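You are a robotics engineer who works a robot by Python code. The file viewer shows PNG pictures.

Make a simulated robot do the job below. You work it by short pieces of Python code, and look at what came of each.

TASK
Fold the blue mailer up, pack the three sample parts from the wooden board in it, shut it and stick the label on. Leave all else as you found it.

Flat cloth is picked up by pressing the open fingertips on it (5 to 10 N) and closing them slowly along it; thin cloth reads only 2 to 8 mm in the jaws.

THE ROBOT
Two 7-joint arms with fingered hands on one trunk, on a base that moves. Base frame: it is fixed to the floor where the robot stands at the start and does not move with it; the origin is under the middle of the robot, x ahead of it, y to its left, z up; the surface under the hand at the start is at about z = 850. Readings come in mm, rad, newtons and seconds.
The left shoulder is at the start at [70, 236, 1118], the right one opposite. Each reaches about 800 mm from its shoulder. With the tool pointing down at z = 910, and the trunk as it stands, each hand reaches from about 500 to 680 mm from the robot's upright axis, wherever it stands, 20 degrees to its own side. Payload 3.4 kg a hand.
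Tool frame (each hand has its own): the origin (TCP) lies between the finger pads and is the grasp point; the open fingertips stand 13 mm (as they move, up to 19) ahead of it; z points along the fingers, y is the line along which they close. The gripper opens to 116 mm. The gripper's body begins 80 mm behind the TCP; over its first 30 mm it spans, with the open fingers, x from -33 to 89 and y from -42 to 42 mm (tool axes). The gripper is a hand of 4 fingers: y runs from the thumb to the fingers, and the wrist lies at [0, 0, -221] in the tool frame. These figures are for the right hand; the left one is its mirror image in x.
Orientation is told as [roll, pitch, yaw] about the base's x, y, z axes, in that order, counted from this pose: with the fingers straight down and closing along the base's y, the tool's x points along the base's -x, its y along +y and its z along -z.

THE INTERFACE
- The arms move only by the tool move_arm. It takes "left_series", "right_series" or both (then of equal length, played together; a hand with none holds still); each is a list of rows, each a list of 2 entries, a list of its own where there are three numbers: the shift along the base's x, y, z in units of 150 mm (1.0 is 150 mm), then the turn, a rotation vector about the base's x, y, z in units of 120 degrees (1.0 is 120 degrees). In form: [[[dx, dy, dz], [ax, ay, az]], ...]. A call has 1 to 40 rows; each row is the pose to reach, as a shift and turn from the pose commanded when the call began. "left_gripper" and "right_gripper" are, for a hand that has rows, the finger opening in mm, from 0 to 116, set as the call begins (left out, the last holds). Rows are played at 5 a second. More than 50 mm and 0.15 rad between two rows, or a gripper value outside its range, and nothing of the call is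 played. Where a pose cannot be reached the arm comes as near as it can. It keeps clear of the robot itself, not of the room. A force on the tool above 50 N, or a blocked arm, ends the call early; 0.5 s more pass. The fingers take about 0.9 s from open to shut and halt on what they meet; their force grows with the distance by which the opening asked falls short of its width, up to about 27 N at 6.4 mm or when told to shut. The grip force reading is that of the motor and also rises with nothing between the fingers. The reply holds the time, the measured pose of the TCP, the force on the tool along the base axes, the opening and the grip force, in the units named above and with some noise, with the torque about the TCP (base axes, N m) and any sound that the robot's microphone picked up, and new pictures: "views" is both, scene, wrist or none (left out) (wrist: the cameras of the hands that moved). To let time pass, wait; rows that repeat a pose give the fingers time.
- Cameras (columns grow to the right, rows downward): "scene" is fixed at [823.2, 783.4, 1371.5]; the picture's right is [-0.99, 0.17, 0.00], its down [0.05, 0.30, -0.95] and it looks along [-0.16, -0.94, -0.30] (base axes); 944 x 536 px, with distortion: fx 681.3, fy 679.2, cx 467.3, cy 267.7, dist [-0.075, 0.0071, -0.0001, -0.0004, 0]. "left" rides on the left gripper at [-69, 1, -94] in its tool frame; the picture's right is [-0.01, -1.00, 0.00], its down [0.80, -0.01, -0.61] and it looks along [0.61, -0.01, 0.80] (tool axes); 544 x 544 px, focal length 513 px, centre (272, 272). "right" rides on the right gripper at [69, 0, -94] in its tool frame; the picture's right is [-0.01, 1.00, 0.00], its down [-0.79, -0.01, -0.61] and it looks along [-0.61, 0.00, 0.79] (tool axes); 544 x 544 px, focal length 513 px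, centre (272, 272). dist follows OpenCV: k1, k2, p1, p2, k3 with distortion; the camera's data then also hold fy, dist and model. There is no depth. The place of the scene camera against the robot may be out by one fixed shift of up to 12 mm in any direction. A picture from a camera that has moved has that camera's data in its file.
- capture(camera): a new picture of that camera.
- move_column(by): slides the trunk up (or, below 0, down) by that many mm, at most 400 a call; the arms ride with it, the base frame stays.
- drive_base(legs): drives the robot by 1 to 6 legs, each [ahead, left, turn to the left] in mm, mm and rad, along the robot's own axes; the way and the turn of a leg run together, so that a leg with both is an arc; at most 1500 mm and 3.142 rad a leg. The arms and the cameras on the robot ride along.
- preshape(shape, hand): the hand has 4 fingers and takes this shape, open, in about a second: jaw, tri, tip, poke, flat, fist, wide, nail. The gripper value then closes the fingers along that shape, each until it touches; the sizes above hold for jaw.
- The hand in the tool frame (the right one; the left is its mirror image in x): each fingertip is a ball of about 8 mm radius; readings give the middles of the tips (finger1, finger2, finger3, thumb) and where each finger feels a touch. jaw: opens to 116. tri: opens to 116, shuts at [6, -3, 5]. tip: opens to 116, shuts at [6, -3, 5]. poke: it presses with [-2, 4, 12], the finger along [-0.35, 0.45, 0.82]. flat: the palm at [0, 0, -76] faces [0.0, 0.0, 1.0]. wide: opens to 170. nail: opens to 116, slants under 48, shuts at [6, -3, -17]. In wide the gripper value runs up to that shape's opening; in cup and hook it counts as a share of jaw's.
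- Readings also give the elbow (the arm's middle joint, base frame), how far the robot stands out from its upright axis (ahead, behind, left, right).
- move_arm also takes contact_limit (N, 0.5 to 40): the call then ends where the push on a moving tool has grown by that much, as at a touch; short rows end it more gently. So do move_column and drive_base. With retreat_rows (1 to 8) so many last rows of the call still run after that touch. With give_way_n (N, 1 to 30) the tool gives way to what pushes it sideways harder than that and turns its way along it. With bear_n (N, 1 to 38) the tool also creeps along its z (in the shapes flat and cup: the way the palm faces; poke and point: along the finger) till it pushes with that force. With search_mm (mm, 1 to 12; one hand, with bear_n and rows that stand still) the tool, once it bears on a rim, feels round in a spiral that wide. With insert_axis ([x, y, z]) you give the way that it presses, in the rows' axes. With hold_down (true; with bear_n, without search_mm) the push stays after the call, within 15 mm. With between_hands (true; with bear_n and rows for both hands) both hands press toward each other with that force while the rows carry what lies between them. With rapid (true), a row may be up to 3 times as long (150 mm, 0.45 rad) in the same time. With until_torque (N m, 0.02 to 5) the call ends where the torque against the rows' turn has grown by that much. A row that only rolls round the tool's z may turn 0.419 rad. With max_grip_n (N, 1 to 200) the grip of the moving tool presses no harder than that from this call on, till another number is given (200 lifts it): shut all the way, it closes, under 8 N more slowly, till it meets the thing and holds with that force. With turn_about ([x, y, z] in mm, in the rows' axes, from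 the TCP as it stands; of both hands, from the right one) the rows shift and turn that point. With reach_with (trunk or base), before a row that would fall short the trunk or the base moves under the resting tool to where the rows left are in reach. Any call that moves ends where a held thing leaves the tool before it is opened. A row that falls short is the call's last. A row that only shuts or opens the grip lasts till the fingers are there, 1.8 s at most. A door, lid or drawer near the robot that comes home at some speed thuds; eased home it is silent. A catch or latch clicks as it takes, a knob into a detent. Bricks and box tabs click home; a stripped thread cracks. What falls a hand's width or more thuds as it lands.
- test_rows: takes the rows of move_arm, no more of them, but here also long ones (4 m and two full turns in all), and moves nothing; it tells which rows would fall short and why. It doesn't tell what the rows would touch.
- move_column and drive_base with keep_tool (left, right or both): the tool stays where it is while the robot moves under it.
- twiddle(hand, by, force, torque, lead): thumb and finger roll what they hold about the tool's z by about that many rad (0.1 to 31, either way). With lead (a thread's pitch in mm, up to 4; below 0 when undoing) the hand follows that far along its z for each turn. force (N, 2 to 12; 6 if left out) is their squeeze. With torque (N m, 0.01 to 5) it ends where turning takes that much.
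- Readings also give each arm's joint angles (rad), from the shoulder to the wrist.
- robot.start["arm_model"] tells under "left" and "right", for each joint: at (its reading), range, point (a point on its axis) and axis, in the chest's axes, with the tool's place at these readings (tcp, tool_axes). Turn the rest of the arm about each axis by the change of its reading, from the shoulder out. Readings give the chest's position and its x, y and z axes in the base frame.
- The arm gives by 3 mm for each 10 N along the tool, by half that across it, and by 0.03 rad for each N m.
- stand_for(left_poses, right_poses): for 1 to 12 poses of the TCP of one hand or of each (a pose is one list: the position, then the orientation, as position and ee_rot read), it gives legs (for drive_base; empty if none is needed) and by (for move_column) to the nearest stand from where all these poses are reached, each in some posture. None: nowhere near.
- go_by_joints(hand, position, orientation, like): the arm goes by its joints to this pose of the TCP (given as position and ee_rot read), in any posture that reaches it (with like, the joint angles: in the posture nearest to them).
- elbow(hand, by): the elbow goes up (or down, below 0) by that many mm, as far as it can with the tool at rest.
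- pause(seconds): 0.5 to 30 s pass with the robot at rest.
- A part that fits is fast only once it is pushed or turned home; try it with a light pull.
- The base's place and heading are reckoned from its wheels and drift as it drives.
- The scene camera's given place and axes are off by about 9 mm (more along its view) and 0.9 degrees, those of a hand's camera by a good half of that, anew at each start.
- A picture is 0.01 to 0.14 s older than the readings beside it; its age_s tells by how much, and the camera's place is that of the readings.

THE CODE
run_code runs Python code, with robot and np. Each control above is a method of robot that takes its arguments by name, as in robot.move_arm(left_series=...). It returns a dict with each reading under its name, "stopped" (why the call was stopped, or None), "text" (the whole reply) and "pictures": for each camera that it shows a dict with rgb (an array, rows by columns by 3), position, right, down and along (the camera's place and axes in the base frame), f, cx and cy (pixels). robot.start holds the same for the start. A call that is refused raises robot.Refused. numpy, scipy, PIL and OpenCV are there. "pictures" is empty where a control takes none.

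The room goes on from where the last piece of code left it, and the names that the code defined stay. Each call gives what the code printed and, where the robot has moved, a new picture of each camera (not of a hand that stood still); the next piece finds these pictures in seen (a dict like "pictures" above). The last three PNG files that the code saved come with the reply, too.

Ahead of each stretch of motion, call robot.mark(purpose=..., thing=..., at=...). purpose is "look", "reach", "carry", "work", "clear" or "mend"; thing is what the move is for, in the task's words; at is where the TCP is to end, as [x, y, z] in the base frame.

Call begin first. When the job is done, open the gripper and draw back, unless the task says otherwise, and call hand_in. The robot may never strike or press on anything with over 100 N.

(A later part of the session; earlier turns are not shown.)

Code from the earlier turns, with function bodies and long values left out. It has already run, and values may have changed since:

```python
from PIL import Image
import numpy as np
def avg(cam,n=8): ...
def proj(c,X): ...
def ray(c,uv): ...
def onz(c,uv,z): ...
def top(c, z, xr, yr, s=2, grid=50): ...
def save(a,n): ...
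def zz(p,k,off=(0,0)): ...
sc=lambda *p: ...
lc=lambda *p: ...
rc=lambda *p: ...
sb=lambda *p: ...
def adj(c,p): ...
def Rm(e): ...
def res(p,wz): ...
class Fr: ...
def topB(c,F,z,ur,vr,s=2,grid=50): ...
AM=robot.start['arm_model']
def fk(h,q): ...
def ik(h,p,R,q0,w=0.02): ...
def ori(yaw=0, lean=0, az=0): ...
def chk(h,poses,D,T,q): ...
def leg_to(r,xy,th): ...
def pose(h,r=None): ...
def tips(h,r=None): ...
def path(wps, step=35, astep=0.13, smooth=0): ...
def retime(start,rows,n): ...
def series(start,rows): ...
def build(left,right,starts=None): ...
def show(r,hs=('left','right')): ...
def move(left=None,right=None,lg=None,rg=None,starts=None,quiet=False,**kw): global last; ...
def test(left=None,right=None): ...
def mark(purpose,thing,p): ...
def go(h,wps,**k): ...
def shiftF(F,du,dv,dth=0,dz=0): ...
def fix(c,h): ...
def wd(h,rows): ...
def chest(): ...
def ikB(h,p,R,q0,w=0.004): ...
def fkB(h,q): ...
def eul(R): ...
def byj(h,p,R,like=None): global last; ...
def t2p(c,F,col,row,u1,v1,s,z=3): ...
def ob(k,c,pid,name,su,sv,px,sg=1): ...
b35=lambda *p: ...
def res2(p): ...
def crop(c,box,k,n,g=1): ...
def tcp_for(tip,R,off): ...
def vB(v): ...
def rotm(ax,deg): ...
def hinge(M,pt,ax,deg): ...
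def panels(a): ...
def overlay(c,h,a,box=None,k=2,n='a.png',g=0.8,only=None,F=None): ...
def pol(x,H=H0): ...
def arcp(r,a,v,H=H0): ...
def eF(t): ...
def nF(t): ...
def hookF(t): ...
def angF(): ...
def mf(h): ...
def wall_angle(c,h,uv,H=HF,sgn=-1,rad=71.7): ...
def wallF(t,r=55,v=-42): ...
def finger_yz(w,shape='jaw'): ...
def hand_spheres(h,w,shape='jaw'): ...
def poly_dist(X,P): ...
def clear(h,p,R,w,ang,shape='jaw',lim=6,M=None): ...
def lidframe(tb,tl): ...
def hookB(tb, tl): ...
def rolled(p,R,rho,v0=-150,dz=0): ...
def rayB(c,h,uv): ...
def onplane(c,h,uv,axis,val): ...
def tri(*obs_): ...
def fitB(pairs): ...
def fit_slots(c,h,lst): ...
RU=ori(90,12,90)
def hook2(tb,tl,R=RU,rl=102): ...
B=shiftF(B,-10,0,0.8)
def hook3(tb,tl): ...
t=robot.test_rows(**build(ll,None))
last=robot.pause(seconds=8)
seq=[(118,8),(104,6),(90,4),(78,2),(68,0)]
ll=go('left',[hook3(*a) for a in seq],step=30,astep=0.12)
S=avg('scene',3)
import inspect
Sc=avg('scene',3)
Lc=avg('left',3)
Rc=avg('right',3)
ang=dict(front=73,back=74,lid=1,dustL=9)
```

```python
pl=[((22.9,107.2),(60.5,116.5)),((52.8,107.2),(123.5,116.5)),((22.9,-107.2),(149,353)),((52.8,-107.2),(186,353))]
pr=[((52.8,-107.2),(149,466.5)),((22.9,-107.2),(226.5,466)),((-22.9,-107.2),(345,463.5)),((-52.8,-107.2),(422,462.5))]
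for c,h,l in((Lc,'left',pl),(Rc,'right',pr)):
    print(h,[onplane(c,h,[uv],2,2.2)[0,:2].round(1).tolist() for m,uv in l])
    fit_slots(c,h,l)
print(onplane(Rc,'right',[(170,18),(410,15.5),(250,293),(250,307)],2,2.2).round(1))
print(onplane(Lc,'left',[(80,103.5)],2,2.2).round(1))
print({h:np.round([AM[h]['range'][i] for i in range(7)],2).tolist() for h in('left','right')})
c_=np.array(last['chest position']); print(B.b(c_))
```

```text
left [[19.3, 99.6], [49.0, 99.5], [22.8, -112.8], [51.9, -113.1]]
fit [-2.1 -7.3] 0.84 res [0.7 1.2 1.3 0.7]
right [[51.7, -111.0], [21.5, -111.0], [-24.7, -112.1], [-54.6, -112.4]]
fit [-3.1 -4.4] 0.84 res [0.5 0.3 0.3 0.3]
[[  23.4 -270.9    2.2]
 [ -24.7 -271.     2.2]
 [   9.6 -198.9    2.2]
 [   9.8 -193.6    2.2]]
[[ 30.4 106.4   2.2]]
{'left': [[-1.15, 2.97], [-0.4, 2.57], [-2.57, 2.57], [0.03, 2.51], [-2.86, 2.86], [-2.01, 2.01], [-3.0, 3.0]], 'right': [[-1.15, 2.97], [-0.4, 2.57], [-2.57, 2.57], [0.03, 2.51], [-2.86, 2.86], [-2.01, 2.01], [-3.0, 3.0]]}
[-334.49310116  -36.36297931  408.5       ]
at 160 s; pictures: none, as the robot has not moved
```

```python
B=shiftF(B,-2.3,-5.7,0.85)
print(pose('left')[0],pose('right')[0])
ang=dict(front=73,back=74,lid=0,dustL=5)
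def yawed(R,deg): return rotm((0,0,1),deg)@R
RW=ori(90,45,90)
print(RW.round(2))
def tipsM(h,p,R,w,shape='jaw'):
    b,k,t=finger_yz(w,shape); sx=1 if h=='right' else -1
    return np.array([[19*sx,t[0],t[1]],[-19*sx,t[0],t[1]],[-19*sx,-t[0],t[1]],[19*sx,-t[0],t[1]]])@R.T+p
p0,R0=pose('left')
W0=(np.array([105,235,128.]),ori(90,25,90))
W1=(np.array([20,222,26.]),yawed(RW,-12))
W2=(np.array([14,182,20.]),yawed(RW,-12))
W3=(np.array([-10,176,20.]),yawed(RW,-12))
W4=(np.array([-10,158,22.]),yawed(RW,0))
W5=(np.array([0,148,30.]),RW)
for W in(W0,W1,W2,W3,W4,W5):
    print(tipsM('left',*W,170,'wide').round().tolist(),clear('left',*W,170,ang,'wide'))
for p,R in go('left',[W0],step=12): print(p.round(),clear('left',p,R,46,ang,'nail'))
test(go('left',[W0,W1,W2,W3,W4,W5,(np.array([0,92,32.]),RW)]))
```

```text
[126.64121919 145.25921545 142.9       ] [  -1.14879715 -217.48708946   14.        ]
[[-0.   -1.   -0.  ]
 [-0.71  0.   -0.71]
 [ 0.71 -0.   -0.71]]
[[12.0, 258.0, 133.0], [12.0, 224.0, 149.0], [198.0, 224.0, 149.0], [198.0, 258.0, 133.0]] {}
[[-66.0, 264.0, 22.0], [-72.0, 238.0, 49.0], [110.0, 199.0, 49.0], [116.0, 225.0, 22.0]] {}
[[-72.0, 224.0, 16.0], [-78.0, 198.0, 43.0], [104.0, 159.0, 43.0], [110.0, 185.0, 16.0]] {'f3l/earBL': -2.2, 'f1t/innerL': 5.8}
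[[-96.0, 218.0, 16.0], [-102.0, 192.0, 43.0], [80.0, 153.0, 43.0], [86.0, 179.0, 16.0]] {'f3t/earBL': -6.3, 'f3l/earBL': -2.4, 'thl/earBL': -0.2, 'tht/earBL': 1.1}
[[-103.0, 181.0, 18.0], [-103.0, 154.0, 45.0], [83.0, 154.0, 45.0], [83.0, 181.0, 18.0]] {'f3t/earBL': -8.4, 'f2l/earFL': -8.1, 'f3l/earBL': -3.6, 'tht/earBL': -1.3, 'thl/earBL': -1.0}
[[-93.0, 171.0, 26.0], [-93.0, 144.0, 53.0], [93.0, 144.0, 53.0], [93.0, 171.0, 26.0]] {'f2l/earFL': -8.9, 'f3l/earBL': -7.9, 'f1l/earFL': -5.7, 'thl/earBL': -5.2, 'f2t/earFL': -3.4, 'f3t/earBL': -2.4, 'f1t/earFL': 4.5, 'tht/earBL': 5.0}
[124. 156. 141.] {}
[121. 168. 139.] {}
[119. 179. 137.] {}
[116. 190. 135.] {}
[113. 201. 134.] {}
[110. 213. 132.] {}
[108. 224. 130.] {}
[105. 235. 128.] {}
TEST every row is in reach
left fingertips at the last pose, as now bent (base frame): [[260.0, -174.0, 878.0], [251.0, -199.0, 905.0], [304.0, -217.0, 905.0], [313.0, -192.0, 878.0]]
at 160 s; pictures: scene
```

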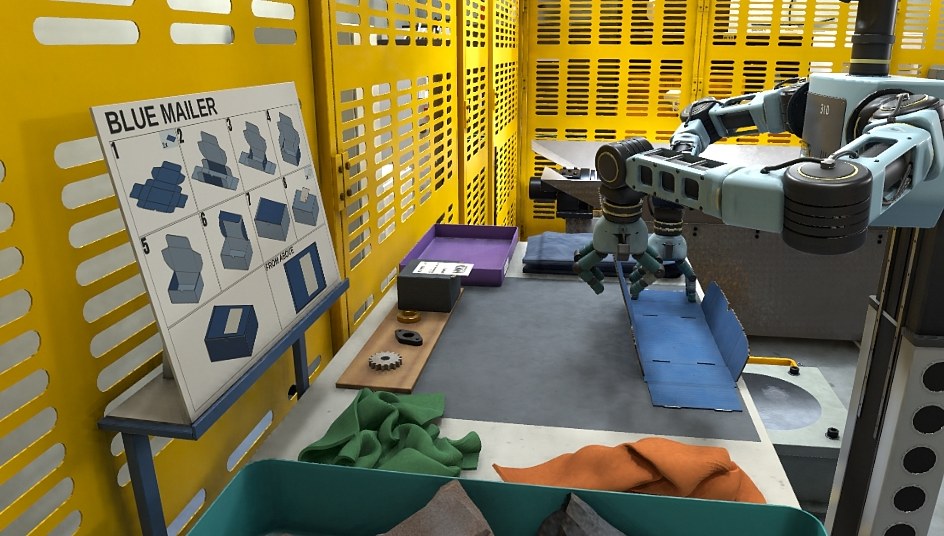

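```python
W1=(np.array([20,232,40.]),yawed(RW,-12))
rows=go('left',[(np.array([108,215,130.]),ori(90,22,90)),W1],smooth=1)
for p,R in rows: print(p.round(),clear('left',p,R,46,ang,'nail'))
mark('reach','left ears of the mailer',W1[0])
move(rows)
last=robot.preshape(shape='wide',hand='left'); show(last,['left']); print(last['left_fingertips'])
Lc=avg('left',3); Sc=avg('scene',3)
overlay(Lc,'left',ang,k=1.8,n='b.png'); overlay(Sc,'scene',ang,box=(560,180,860,460),k=4,n='a.png')
```

```text
[118. 177. 137.] {}
[107. 203. 128.] {}
[ 89. 217. 110.] {}
[ 66. 223.  87.] {}
[ 43. 228.  64.] {}
[ 20. 232.  40.] {}
t 162.4 stopped None
  left [ 19.  231.   39.1] z [-0.14 -0.7  -0.7 ] y [-0.98  0.2  -0.  ] F [ 0.4  1.3 -0.6] w 45.8 g 0.1 q [ 0.7   1.36 -1.28  1.74 -0.94  1.06 -0.24]
  | right_still pressing with: 22
  | right_touch: [[19.0, 63.8, 11.2], [-18.2, 64.1, 11.2], [-19.2, -61.2, 10.4], [18.1, -60.6, 10.9]]
  | left joints allow a turn about the tool's z of: [2.793, -3.316]
  | stops so far: 1, the hardest at 54 N
t 163.3 stopped None
  left [ 19.  231.   39.3] z [-0.14 -0.7  -0.7 ] y [-0.98  0.2  -0.  ] F [-0.5  0.3  0. ] w 169.3 g 0.1 q [ 0.7   1.37 -1.28  1.75 -0.94  1.06 -0.24]
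  | right_still pressing with: 22
  | right_touch: [[18.9, 64.1, 10.4], [-17.5, 64.2, 10.6], [-20.5, -60.9, 11.2], [19.8, -60.0, 10.6]]
  | stops so far: 1, the hardest at 54 N
[[-18.9, 92.7, -12.4], [19.2, 92.4, -12.3], [19.2, -93.0, -11.4], [-19.3, -93.0, -13.2]]
at 163 s; pictures: scene, left, b.png, a.png
```

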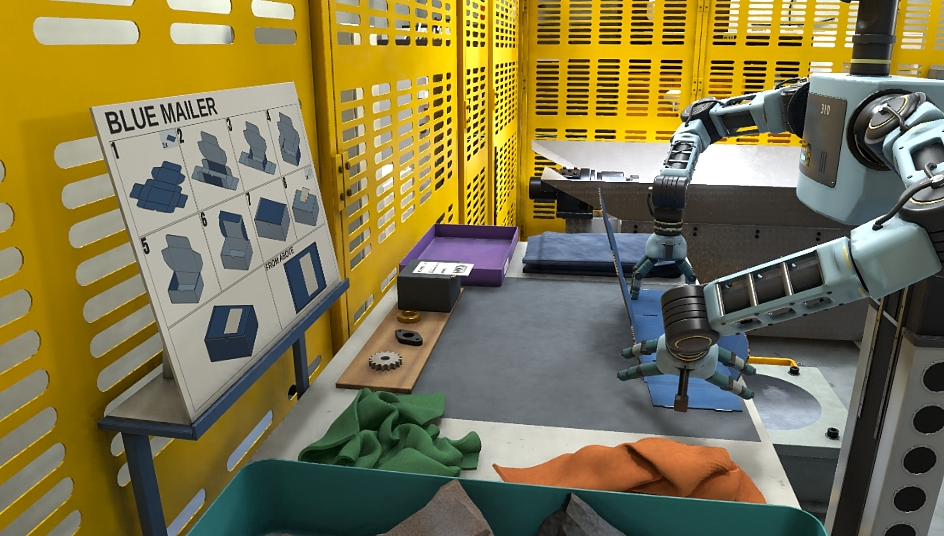

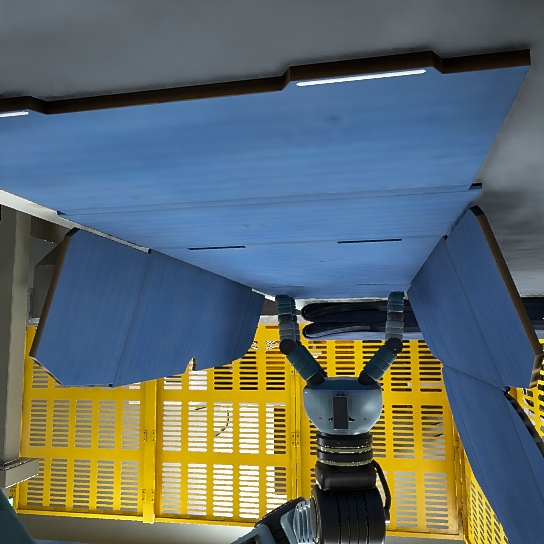

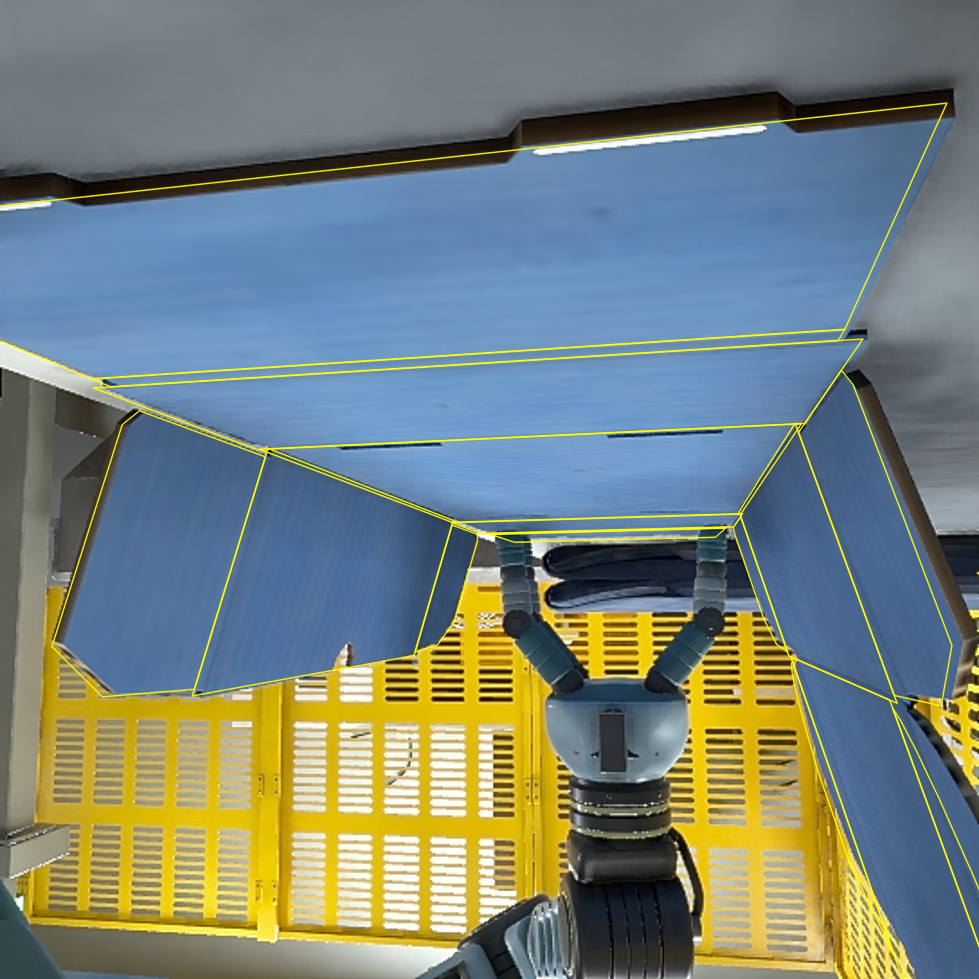

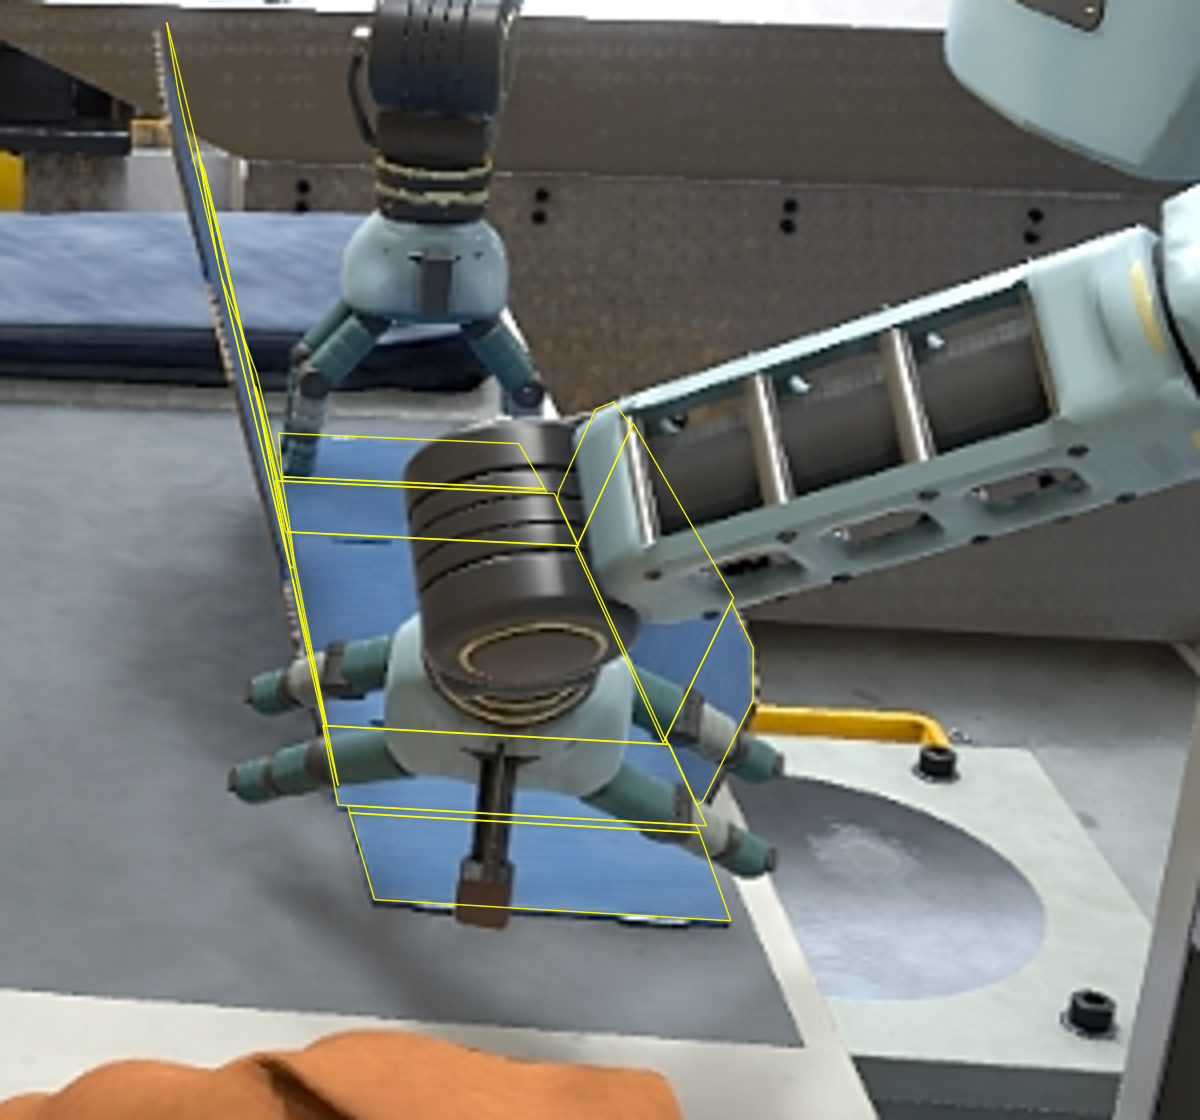

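```python
def ear_tip(su,sv,tw,th,h=43,r=46,off=9.8):
    t=np.radians(tw); up=np.array([su*np.cos(t),0,np.sin(t)]); nin=np.array([-su*np.sin(t),0,np.cos(t)]); Vv=np.array([0,sv,0.])
    a=np.radians(th); e=np.cos(a)*Vv+np.sin(a)*nin; no=np.sin(a)*Vv-np.cos(a)*nin
    return np.array([su*72.2,sv*110.4,1.1])+h*up+r*e+off*no
def ear_pose(h,su,sv,tw,th,w,R,**k):
    T_=tipsM(h,np.zeros(3),R,w); cand=[i for i in range(4) if T_[i,0]*su>T_[:,0].mean()*su]; i=max(cand,key=lambda i:T_[i,2])
    return ear_tip(su,sv,tw,th,**k)-T_[i],R
ang=dict(front=74,back=72,lid=0,dustL=3)
w=36
for th in(-12,0,30,60,90,115,135,142):
    P=ear_pose('left',1,1,72,th,w,RW); print(th,P[0].round(),clear('left',*P,w,{**ang,'earBL':max(th,0)}))
for th in(-12,0,30,60,90,115,135,142):
    P=ear_pose('left',-1,1,74,th,w,RW); print(th,P[0].round(),clear('left',*P,w,{**ang,'earBL':72,'earFL':max(th,0)}))
```

```text
-12 [ 78. 170.  26.] {'f1t/sideL': -2.1, 'f1t/stripL': 1.1, 'f1t/table': 1.2, 'tht/table': 1.2, 'f1l/sideL': 2.0, 'f1l/stripL': 2.4, 'f1l/table': 5.3, 'thl/table': 5.3, 'f1l/innerL': 5.4}
0 [ 69. 173.  29.] {'f1t/sideL': 0.8, 'f1t/stripL': 1.7, 'f3t/earBL': 1.8, 'f3l/earBL': 3.5, 'f1t/table': 4.1, 'tht/table': 4.1, 'f1l/sideL': 4.9, 'f1l/stripL': 4.9, 'f1t/innerL': 5.6}
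30 [ 46. 172.  37.] {'f3t/earBL': 1.8, 'f3l/earBL': 5.4}
60 [ 26. 159.  43.] {'f3t/earBL': 1.8}
90 [ 16. 137.  46.] {'f3t/earBL': 1.8, 'f3l/earBL': 5.9}
115 [ 16. 117.  46.] {'f3t/earBL': 1.8, 'f3l/earBL': 4.6}
135 [ 22. 102.  44.] {'f3t/earBL': 1.8, 'f3l/earBL': 3.2}
142 [25. 97. 43.] {'f3t/earBL': 1.8, 'f3l/earBL': 2.6}
-12 [-76. 170.  27.] {'tht/sideL': -1.0, 'tht/stripL': 1.9, 'f1t/table': 2.3, 'tht/table': 2.3, 'thl/sideL': 3.1, 'thl/stripL': 3.5}
0 [-67. 173.  30.] {'tht/sideL': 1.6, 'f2t/earFL': 1.8, 'tht/stripL': 2.4, 'f2l/earFL': 3.7, 'f1t/table': 4.9, 'tht/table': 4.9, 'thl/sideL': 5.7, 'thl/stripL': 5.7}
30 [-44. 172.  37.] {'f2t/earFL': 1.8, 'f2l/earFL': 5.6}
60 [-24. 159.  42.] {'f2t/earFL': 1.8}
90 [-14. 137.  45.] {'f3l/earBL': -5.0, 'f2t/earFL': 1.8, 'f3t/earBL': 4.8, 'f2l/earFL': 5.9}
115 [-14. 117.  45.] {'thl/earBL': -8.2, 'tht/earBL': -5.4, 'f3l/earBL': -3.4, 'f3p/earBL': 0.0, 'f2t/earFL': 1.8, 'f2l/earFL': 4.6}
135 [-20. 102.  43.] {'thl/earBL': -10.5, 'f2t/earFL': 1.8, 'thp/earBL': 2.5, 'f2l/earFL': 3.0, 'f3p/earBL': 4.1, 'f3l/earBL': 4.6}
142 [-23.  97.  42.] {'thl/earBL': -10.5, 'thp/earBL': -2.7, 'f2t/earFL': 1.8, 'f2l/earFL': 2.5}
at 163 s; pictures: none, as the robot has not moved
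```

```python
w=24
def hh(th): return np.interp(th,[0,40,90],[52,46,42])
for yw in(0,12,22):
  print('yaw',yw)
  for th in(-6,0,30,60,90,115,135,142):
    P=ear_pose('left',-1,1,74,th,w,yawed(RW,yw*np.clip(th/90,0,1)),h=hh(th),r=45); print(th,P[0].round(),clear('left',*P,w,{**ang,'earBL':72,'earFL':max(th,0)}))
for th in(-6,0,30,60,90,115,135,142):
    P=ear_pose('left',1,1,72,th,w,RW,h=hh(th),r=45); print(th,P[0].round(),clear('left',*P,w,{**ang,'earBL':max(th,0)}))
```

```text
yaw 0
Traceback (most recent call last):
  File "code72", line 7, in <module>
    P=ear_pose('left',-1,1,74,th,w,yawed(RW,yw*np.clip(th/90,0,1)),h=hh(th),r=45); print(th,P[0].round(),clear('left',*P,w,{**ang,'earBL':72,'earFL':max(th,0)}))
TypeError: ear_pose() got multiple values for argument 'h'
at 163 s; pictures: none, as the robot has not moved
```

```python
def ear_pose(hand,su,sv,tw,th,w,R,**k):
    T_=tipsM(hand,np.zeros(3),R,w); cand=[i for i in range(4) if T_[i,0]*su>T_[:,0].mean()*su]; i=max(cand,key=lambda i:T_[i,2])
    return ear_tip(su,sv,tw,th,**k)-T_[i],R
for yw in(0,12,22):
  print('yaw',yw)
  for th in(-6,0,30,60,90,115,135,142):
    P=ear_pose('left',-1,1,74,th,w,yawed(RW,yw*np.clip(th/90,0,1)),h=hh(th),r=45); print(th,P[0].round(),clear('left',*P,w,{**ang,'earBL':72,'earFL':max(th,0)}))
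for th in(-6,0,30,60,90,115,135,142):
    P=ear_pose('left',1,1,72,th,w,RW,h=hh(th),r=45); print(th,P[0].round(),clear('left',*P,w,{**ang,'earBL':max(th,0)}))
```

```text
yaw 0
-6 [-80. 171.  37.] {}
0 [-76. 172.  38.] {'f2t/earFL': 1.8, 'f2l/earFL': 4.2}
30 [-52. 171.  41.] {'f2t/earFL': 1.8, 'f2l/earFL': 5.9}
60 [-32. 158.  43.] {'f2t/earFL': 1.8, 'f3t/earFL': 5.0}
90 [-21. 137.  44.] {'f2t/earFL': 1.8, 'f3l/earBL': 3.0, 'f2l/earFL': 5.7}
115 [-21. 117.  44.] {'f3l/earBL': -2.3, 'f3p/earBL': -1.4, 'thl/earBL': 0.2, 'f2t/earFL': 1.8, 'f2l/earFL': 4.2, 'tht/earBL': 5.2}
135 [-27. 102.  42.] {'thl/earBL': -4.0, 'thp/earBL': 0.2, 'f2t/earFL': 1.8, 'f2l/earFL': 2.5}
142 [-30.  98.  41.] {'thl/earBL': -4.4, 'thp/earBL': -3.6, 'f2t/earFL': 1.8, 'f2l/earFL': 1.9, 'f2p/front': 4.7, 'f2p/earFL': 5.0, 'f2l/front': 5.2}
yaw 12
-6 [-80. 171.  37.] {}
0 [-76. 172.  38.] {'f2t/earFL': 1.8, 'f2l/earFL': 4.2}
30 [-53. 173.  41.] {'f2t/earFL': 1.8}
60 [-34. 161.  43.] {'f2t/earFL': 1.8, 'f3t/earFL': 5.1}
90 [-24. 141.  44.] {'f2t/earFL': 1.8, 'f2l/earFL': 4.8}
115 [-25. 121.  44.] {'f2t/earFL': 1.8, 'f2l/earFL': 3.0, 'f3l/earBL': 4.0}
135 [-30. 106.  42.] {'f2l/earFL': -0.5, 'f2t/earFL': 1.8, 'f2p/earFL': 2.8, 'f2p/front': 3.6, 'f2l/front': 4.1, 'f3p/earBL': 4.8, 'f3l/earBL': 5.3}
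142 [-34. 102.  41.] {'f2l/earFL': -3.4, 'f2p/earFL': 0.4, 'f2p/front': 0.9, 'f2l/front': 1.4, 'f2t/earFL': 1.8, 'f1l/front': 2.2, 'f1l/earFL': 4.0}
yaw 22
-6 [-80. 171.  37.] {}
0 [-76. 172.  38.] {'f2t/earFL': 1.8, 'f2l/earFL': 4.2}
30 [-54. 174.  41.] {'f2t/earFL': 1.8}
60 [-37. 163.  43.] {'f2t/earFL': 1.8, 'f2l/earFL': 6.0}
90 [-28. 143.  44.] {'f2t/earFL': 1.8, 'f2l/earFL': 3.9}
115 [-28. 123.  44.] {'f2t/earFL': 1.8, 'f2l/earFL': 2.0}
135 [-34. 109.  42.] {'f2l/earFL': -5.3, 'f1l/front': 0.3, 'f2p/earFL': 0.3, 'f2p/front': 1.5, 'f2t/earFL': 1.8, 'f1l/earFL': 1.9, 'f2l/front': 2.0}
142 [-38. 104.  41.] {'f2l/earFL': -7.8, 'f1l/front': -5.1, 'f1l/earFL': -3.7, 'f2p/front': -0.6, 'f2l/front': -0.1, 'f2p/earFL': -0.1, 'f2t/earFL': 1.8, 'f1t/earFL': 3.7, 'f1p/earFL': 3.8, 'f1p/front': 4.4}
-6 [ 82. 171.  36.] {'f1t/earBL': 5.6}
0 [ 78. 172.  38.] {'f3t/earBL': 1.8, 'f3l/earBL': 4.0}
30 [ 54. 171.  41.] {'f3t/earBL': 1.8, 'f3l/earBL': 5.8}
60 [ 34. 158.  44.] {'f3t/earBL': 1.8, 'f2t/earBL': 4.6}
90 [ 22. 137.  45.] {'f3t/earBL': 1.8, 'f3l/earBL': 5.7}
115 [ 22. 117.  45.] {'f3t/earBL': 1.8, 'f3l/earBL': 4.3}
135 [ 28. 102.  43.] {'f3t/earBL': 1.8, 'f3l/earBL': 2.7}
142 [31. 98. 42.] {'f3t/earBL': 1.8, 'f3l/earBL': 2.1, 'f3p/dustL': 4.0, 'f3l/dustL': 4.5}
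at 163 s; pictures: none, as the robot has not moved
```

```python
w=32
P0=ear_pose('left',1,1,72,-8,w,RW,h=53,r=45); print(P0[0])
mark('reach','left back ear of the mailer',P0[0])
move(go('left',[(P0[0]+[0,42,3],RW)],step=14),lg=w)
print(last['left_fingertips'],tips('left').round(1))
Lc=avg('left',3); overlay(Lc,'left',ang,k=1.8,n='b.png')
```

```text
[ 79.76381632 170.56872945  36.67229734]
t 164.8 stopped None
  left [ 78.5 212.6  39.7] z [-0.01 -0.71 -0.71] y [-1.    0.01  0.  ] F [ 0.2  0.2 -0.4] w 83.7 g 0.0 q [ 0.81  1.26 -1.32  1.67 -0.95  0.95 -0.05]
  | right_still pressing with: 22
  | right_touch: [[19.1, 64.2, 10.3], [-18.2, 64.7, 10.9], [-19.1, -61.1, 11.1], [17.7, -59.8, 10.9]]
  | left joints allow a turn about the tool's z of: [2.967, -3.142]
  | stops so far: 1, the hardest at 54 N
[[-19.1, 51.1, 5.0], [19.7, 50.8, 4.9], [19.2, -50.0, 5.3], [-19.8, -47.3, 5.0]] [[ 27.5 222.8  22.7]
 [ 27.6 195.5  50.3]
 [128.4 194.9  49.5]
 [125.9 222.7  22.1]]
at 165 s; pictures: scene, left, b.png
```

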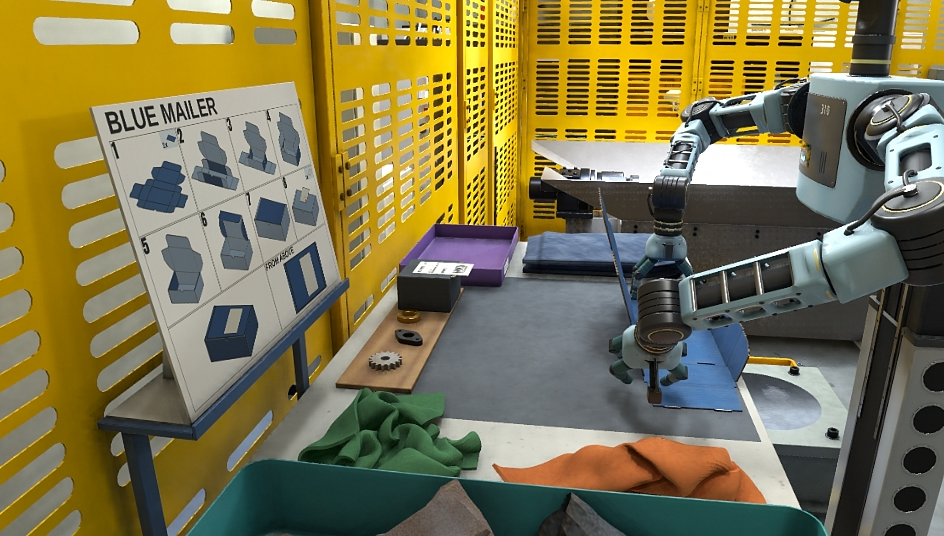

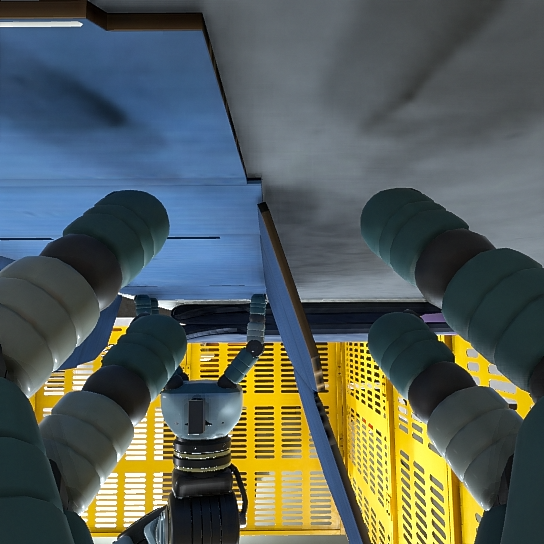

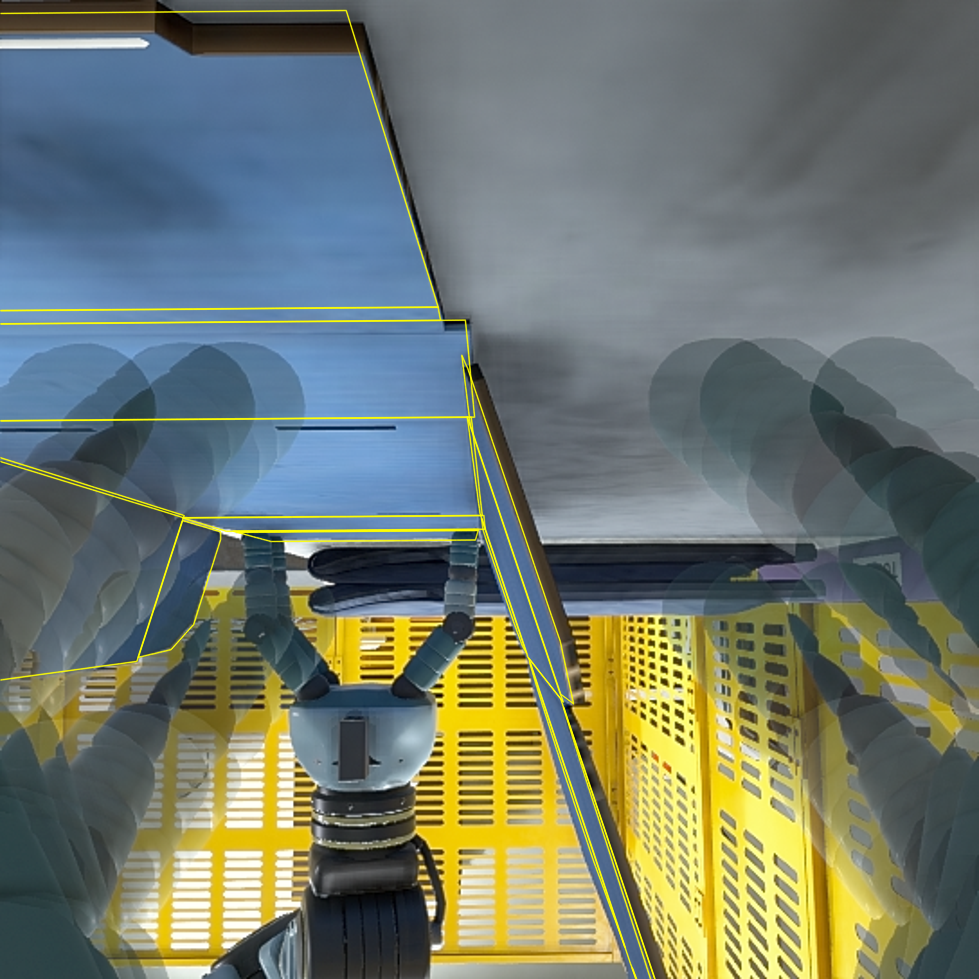

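```python
rows=[(P0[0]+[3,20,1],RW),(P0[0]+[3,2,0],RW)]+[ear_pose('left',1,1,72,th,w,RW,h=hh(th),r=44) for th in(0,18,36,54,72,88,103,117,130,140)]
mark('work','left back ear of the mailer',rows[-1][0])
move(rows)
last=robot.pause(seconds=1); print(mf('left'))
Lc=avg('left',2); Sc=avg('scene',2)
overlay(Lc,'left',{**ang,'earBL':135},k=1.8,n='b.png',only=['earBL','back','base','front']); overlay(Sc,'scene',{**ang,'earBL':135},box=(560,180,860,460),k=4,n='a.png')
```

```text
t 168.5 stopped None
  left [ 28.  101.   42.2] z [-0.   -0.7  -0.71] y [-1.  0.  0.] F [-0.2  0.3  1.1] w 30.1 g 0.0 q [ 0.8   1.21 -1.4   2.01 -1.31  0.69  0.41]
  | left_touch: [-, -, [23.4, -24.4, 14.0], -]
  | right_still pressing with: 22
  | right_touch: [[17.3, 65.8, 10.5], [-19.0, 63.4, 11.7], [-18.8, -60.2, 11.1], [17.3, -60.5, 11.1]]
  | left joints allow a turn about the tool's z of: [3.316, -2.618]
  | stops so far: 1, the hardest at 54 N
[-0.2  0.6  0.7]
at 170 s; pictures: scene, left, b.png, a.png
```

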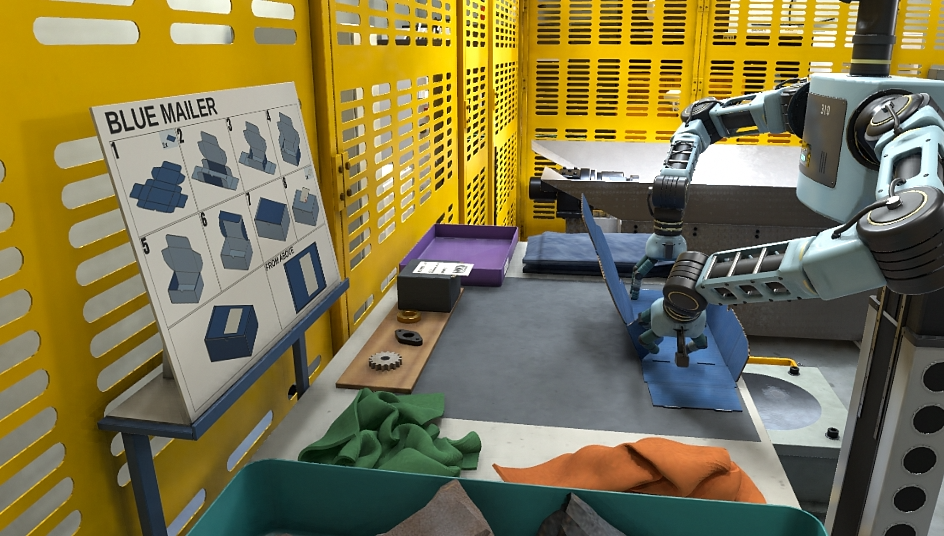

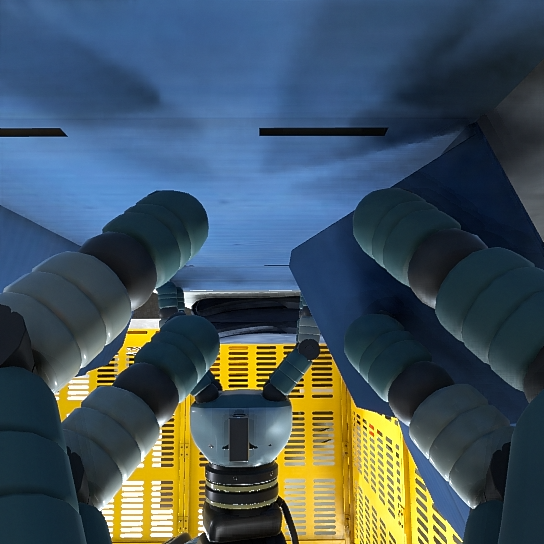

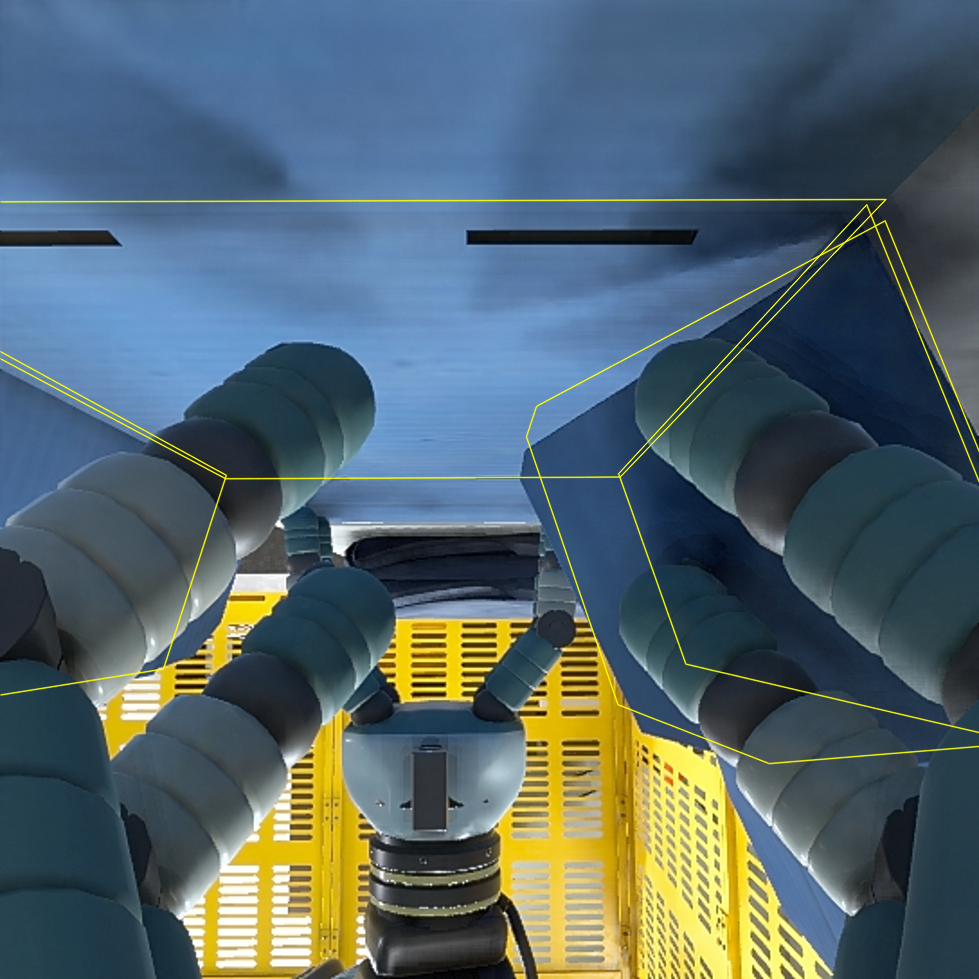

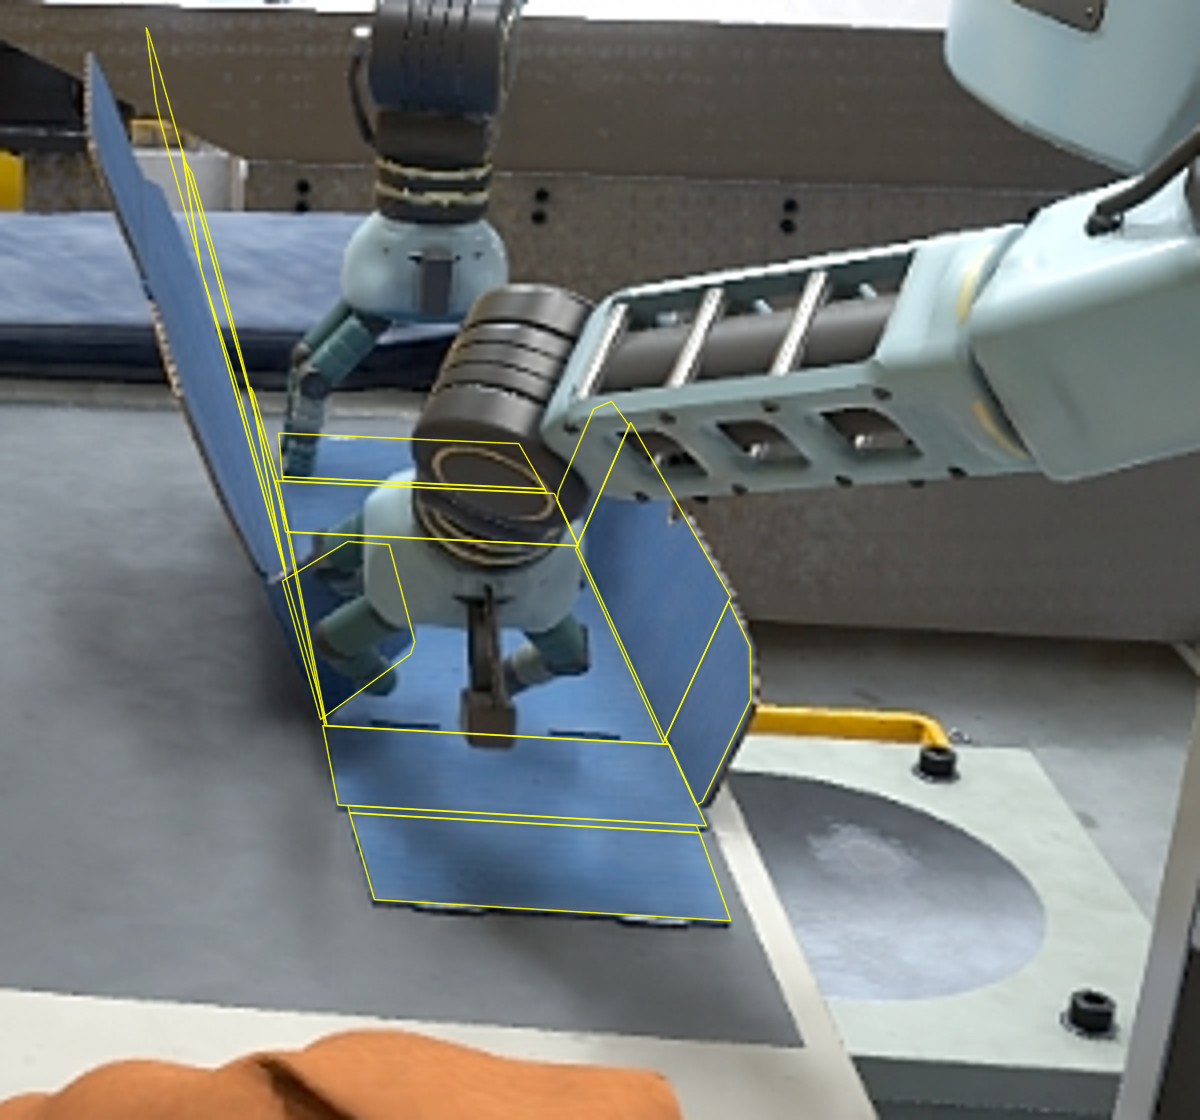

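```python
last=robot.pause(seconds=4)
w=26
P0=ear_pose('left',-1,1,74,-7,w,RW,h=53,r=45); print(P0[0])
rows=go('left',[(np.array([18,150,44.]),RW),(np.array([-20,205,42.]),RW),(P0[0]+[0,42,2],RW)],step=24,smooth=1)
for p,R in rows: print(p.round(),clear('left',p,R,32,{**ang,'earBL':72}))
mark('reach','left front ear of the mailer',P0[0])
move(rows,lg=w)
Lc=avg('left',2); Sc=avg('scene',2)
overlay(Lc,'left',{**ang,'earBL':72},k=1.8,n='b.png',only=['earBL','back','base','front','earFL']); overlay(Sc,'scene',{**ang,'earBL':72},box=(560,180,860,460),k=4,n='a.png')
```

```text
[-80.43060144 170.84082001  37.95463508]
[ 24. 123.  43.] {'f3l/earBL': -9.4, 'tht/earBL': 3.8, 'f1t/earBL': 5.1}
[ 18. 144.  43.] {'f3t/earBL': -6.2, 'f3l/earBL': -1.7}
[  8. 164.  43.] {}
[ -4. 182.  43.] {}
[-19. 197.  42.] {}
[-37. 206.  41.] {}
[-58. 210.  41.] {}
[-80. 213.  40.] {}
t 175.9 stopped None
  left [-81.  212.1  41.4] z [ 0.   -0.71 -0.71] y [-1. -0.  0.] F [-0.1  0.2 -0.1] w 25.2 g 0.1 q [ 0.56  1.7  -1.44  2.18 -0.85  0.61 -0.28]
  | right_still pressing with: 22
  | right_touch: [[17.7, 65.4, 11.0], [-19.1, 61.7, 11.1], [-18.8, -60.5, 10.2], [18.7, -61.1, 9.3]]
  | left joints allow a turn about the tool's z of: [2.793, -3.316]
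  | stops so far: 1, the hardest at 54 N
at 176 s; pictures: scene, left, b.png, a.png
```

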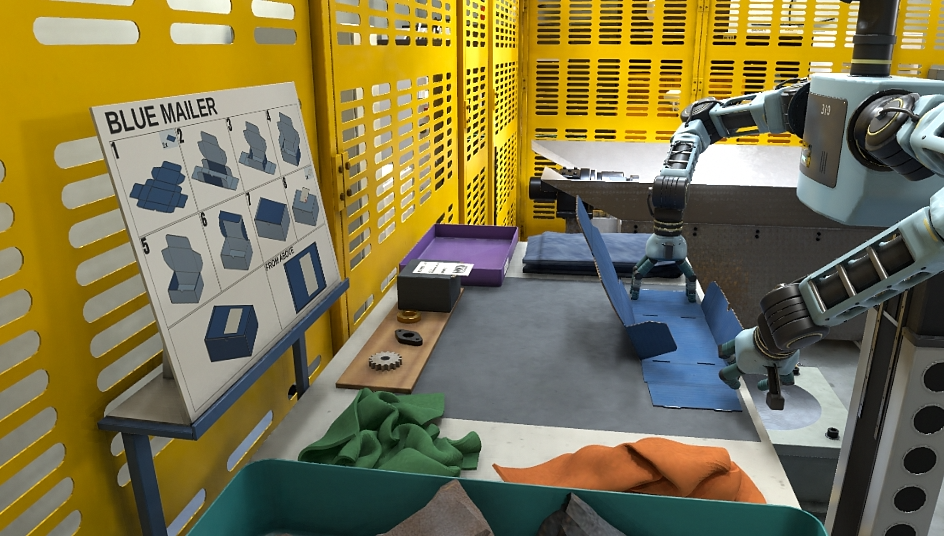

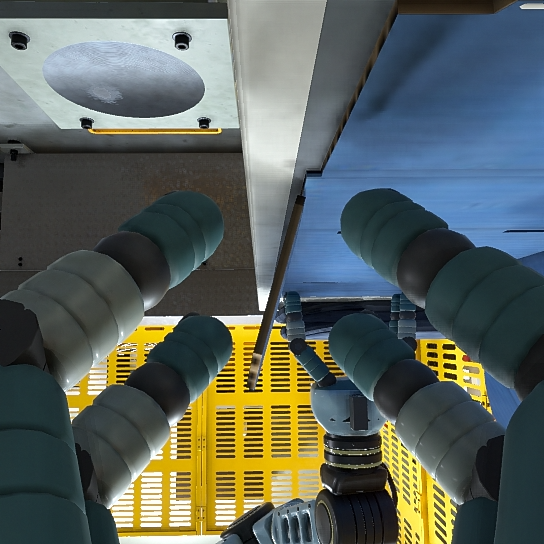

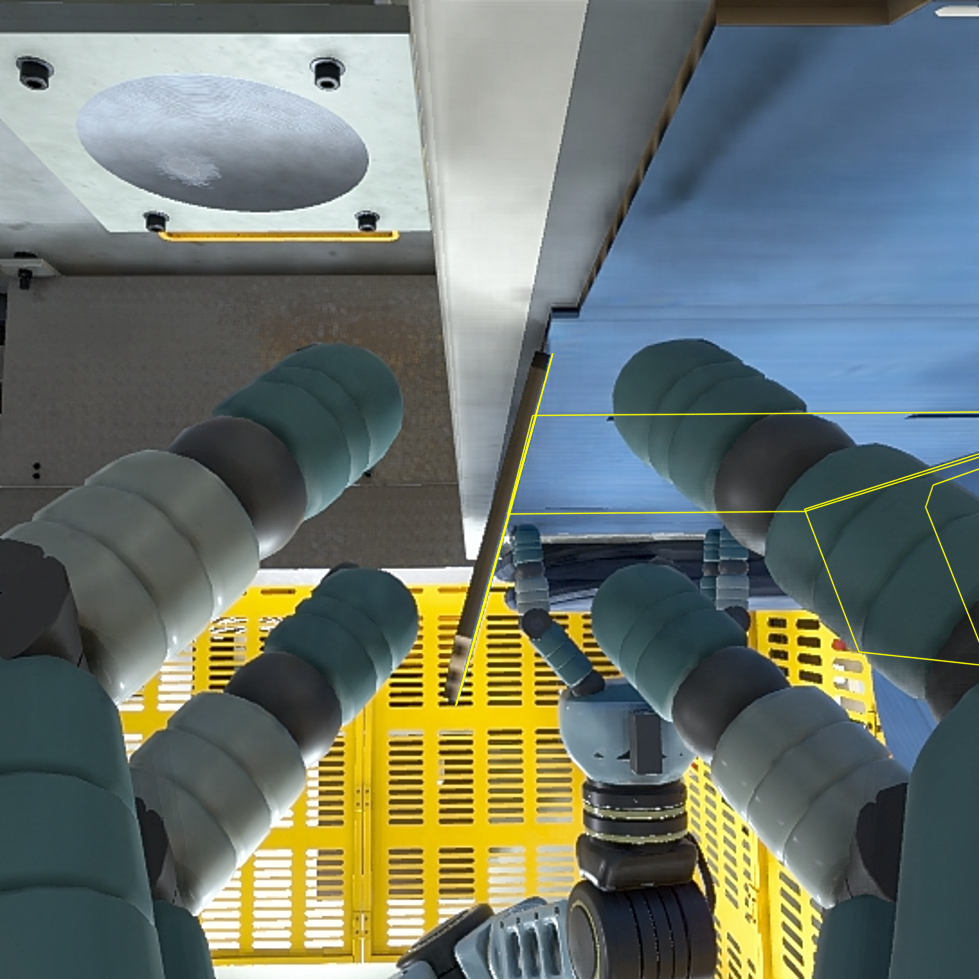

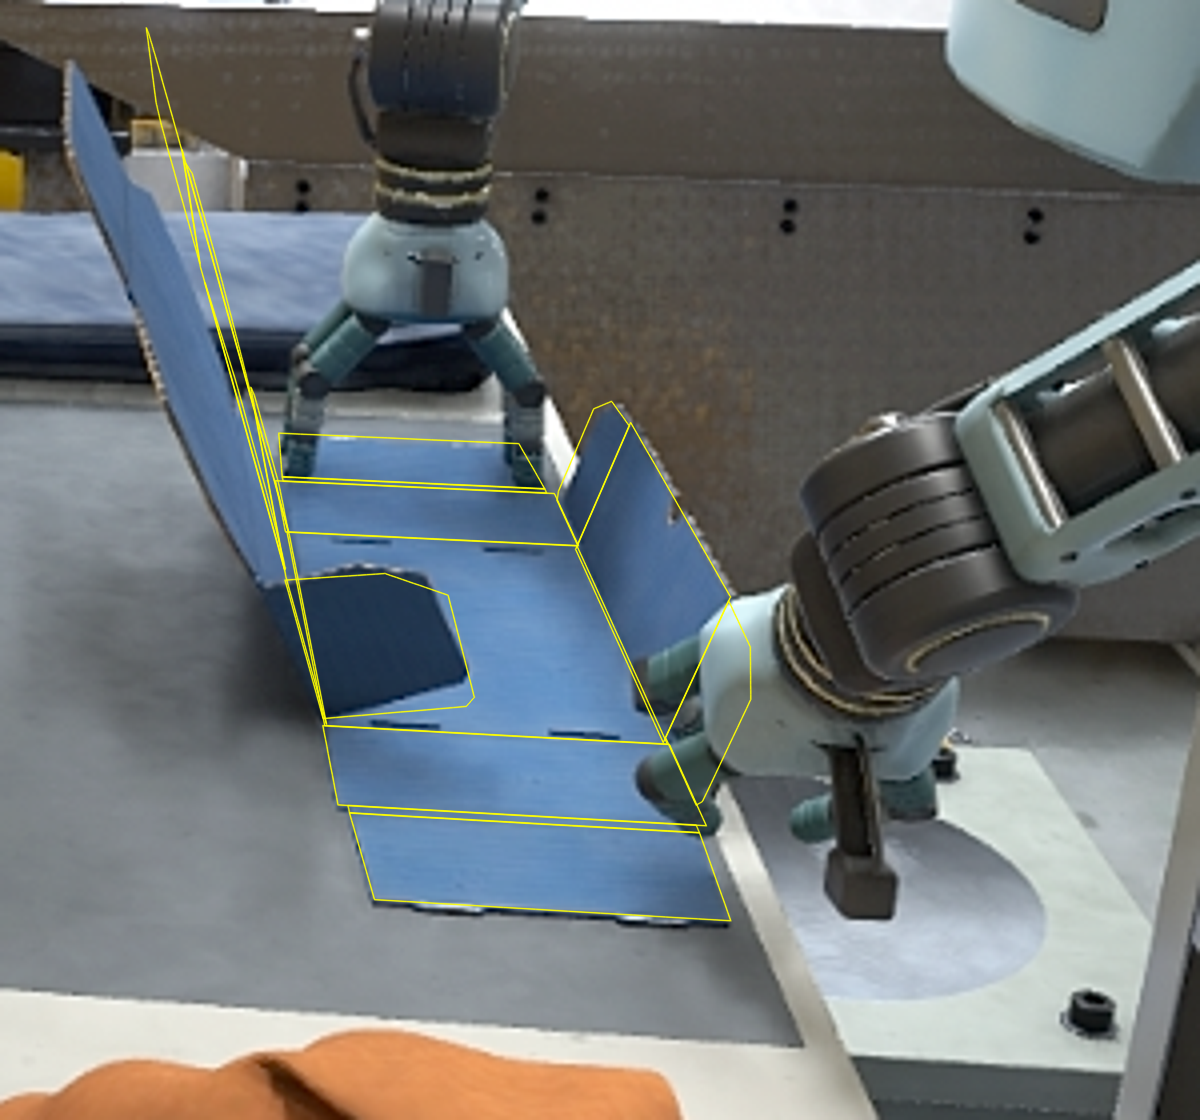

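```python
Sc=avg('scene',6)
ims=[]
for tb,te in((63,72),(63,80),(66,76)):
    overlay(Sc,'scene',dict(front=74,back=tb,earBL=te,lid=0,dustL=3),box=(570,190,700,380),k=5,n='t.png',only=['earBL','back','lid','tuck','dustL','base']); ims.append(np.array(Image.open('t.png')))
save(np.hstack(ims),'a.png')
```

```text
at 176 s; pictures: t.png, a.png
```

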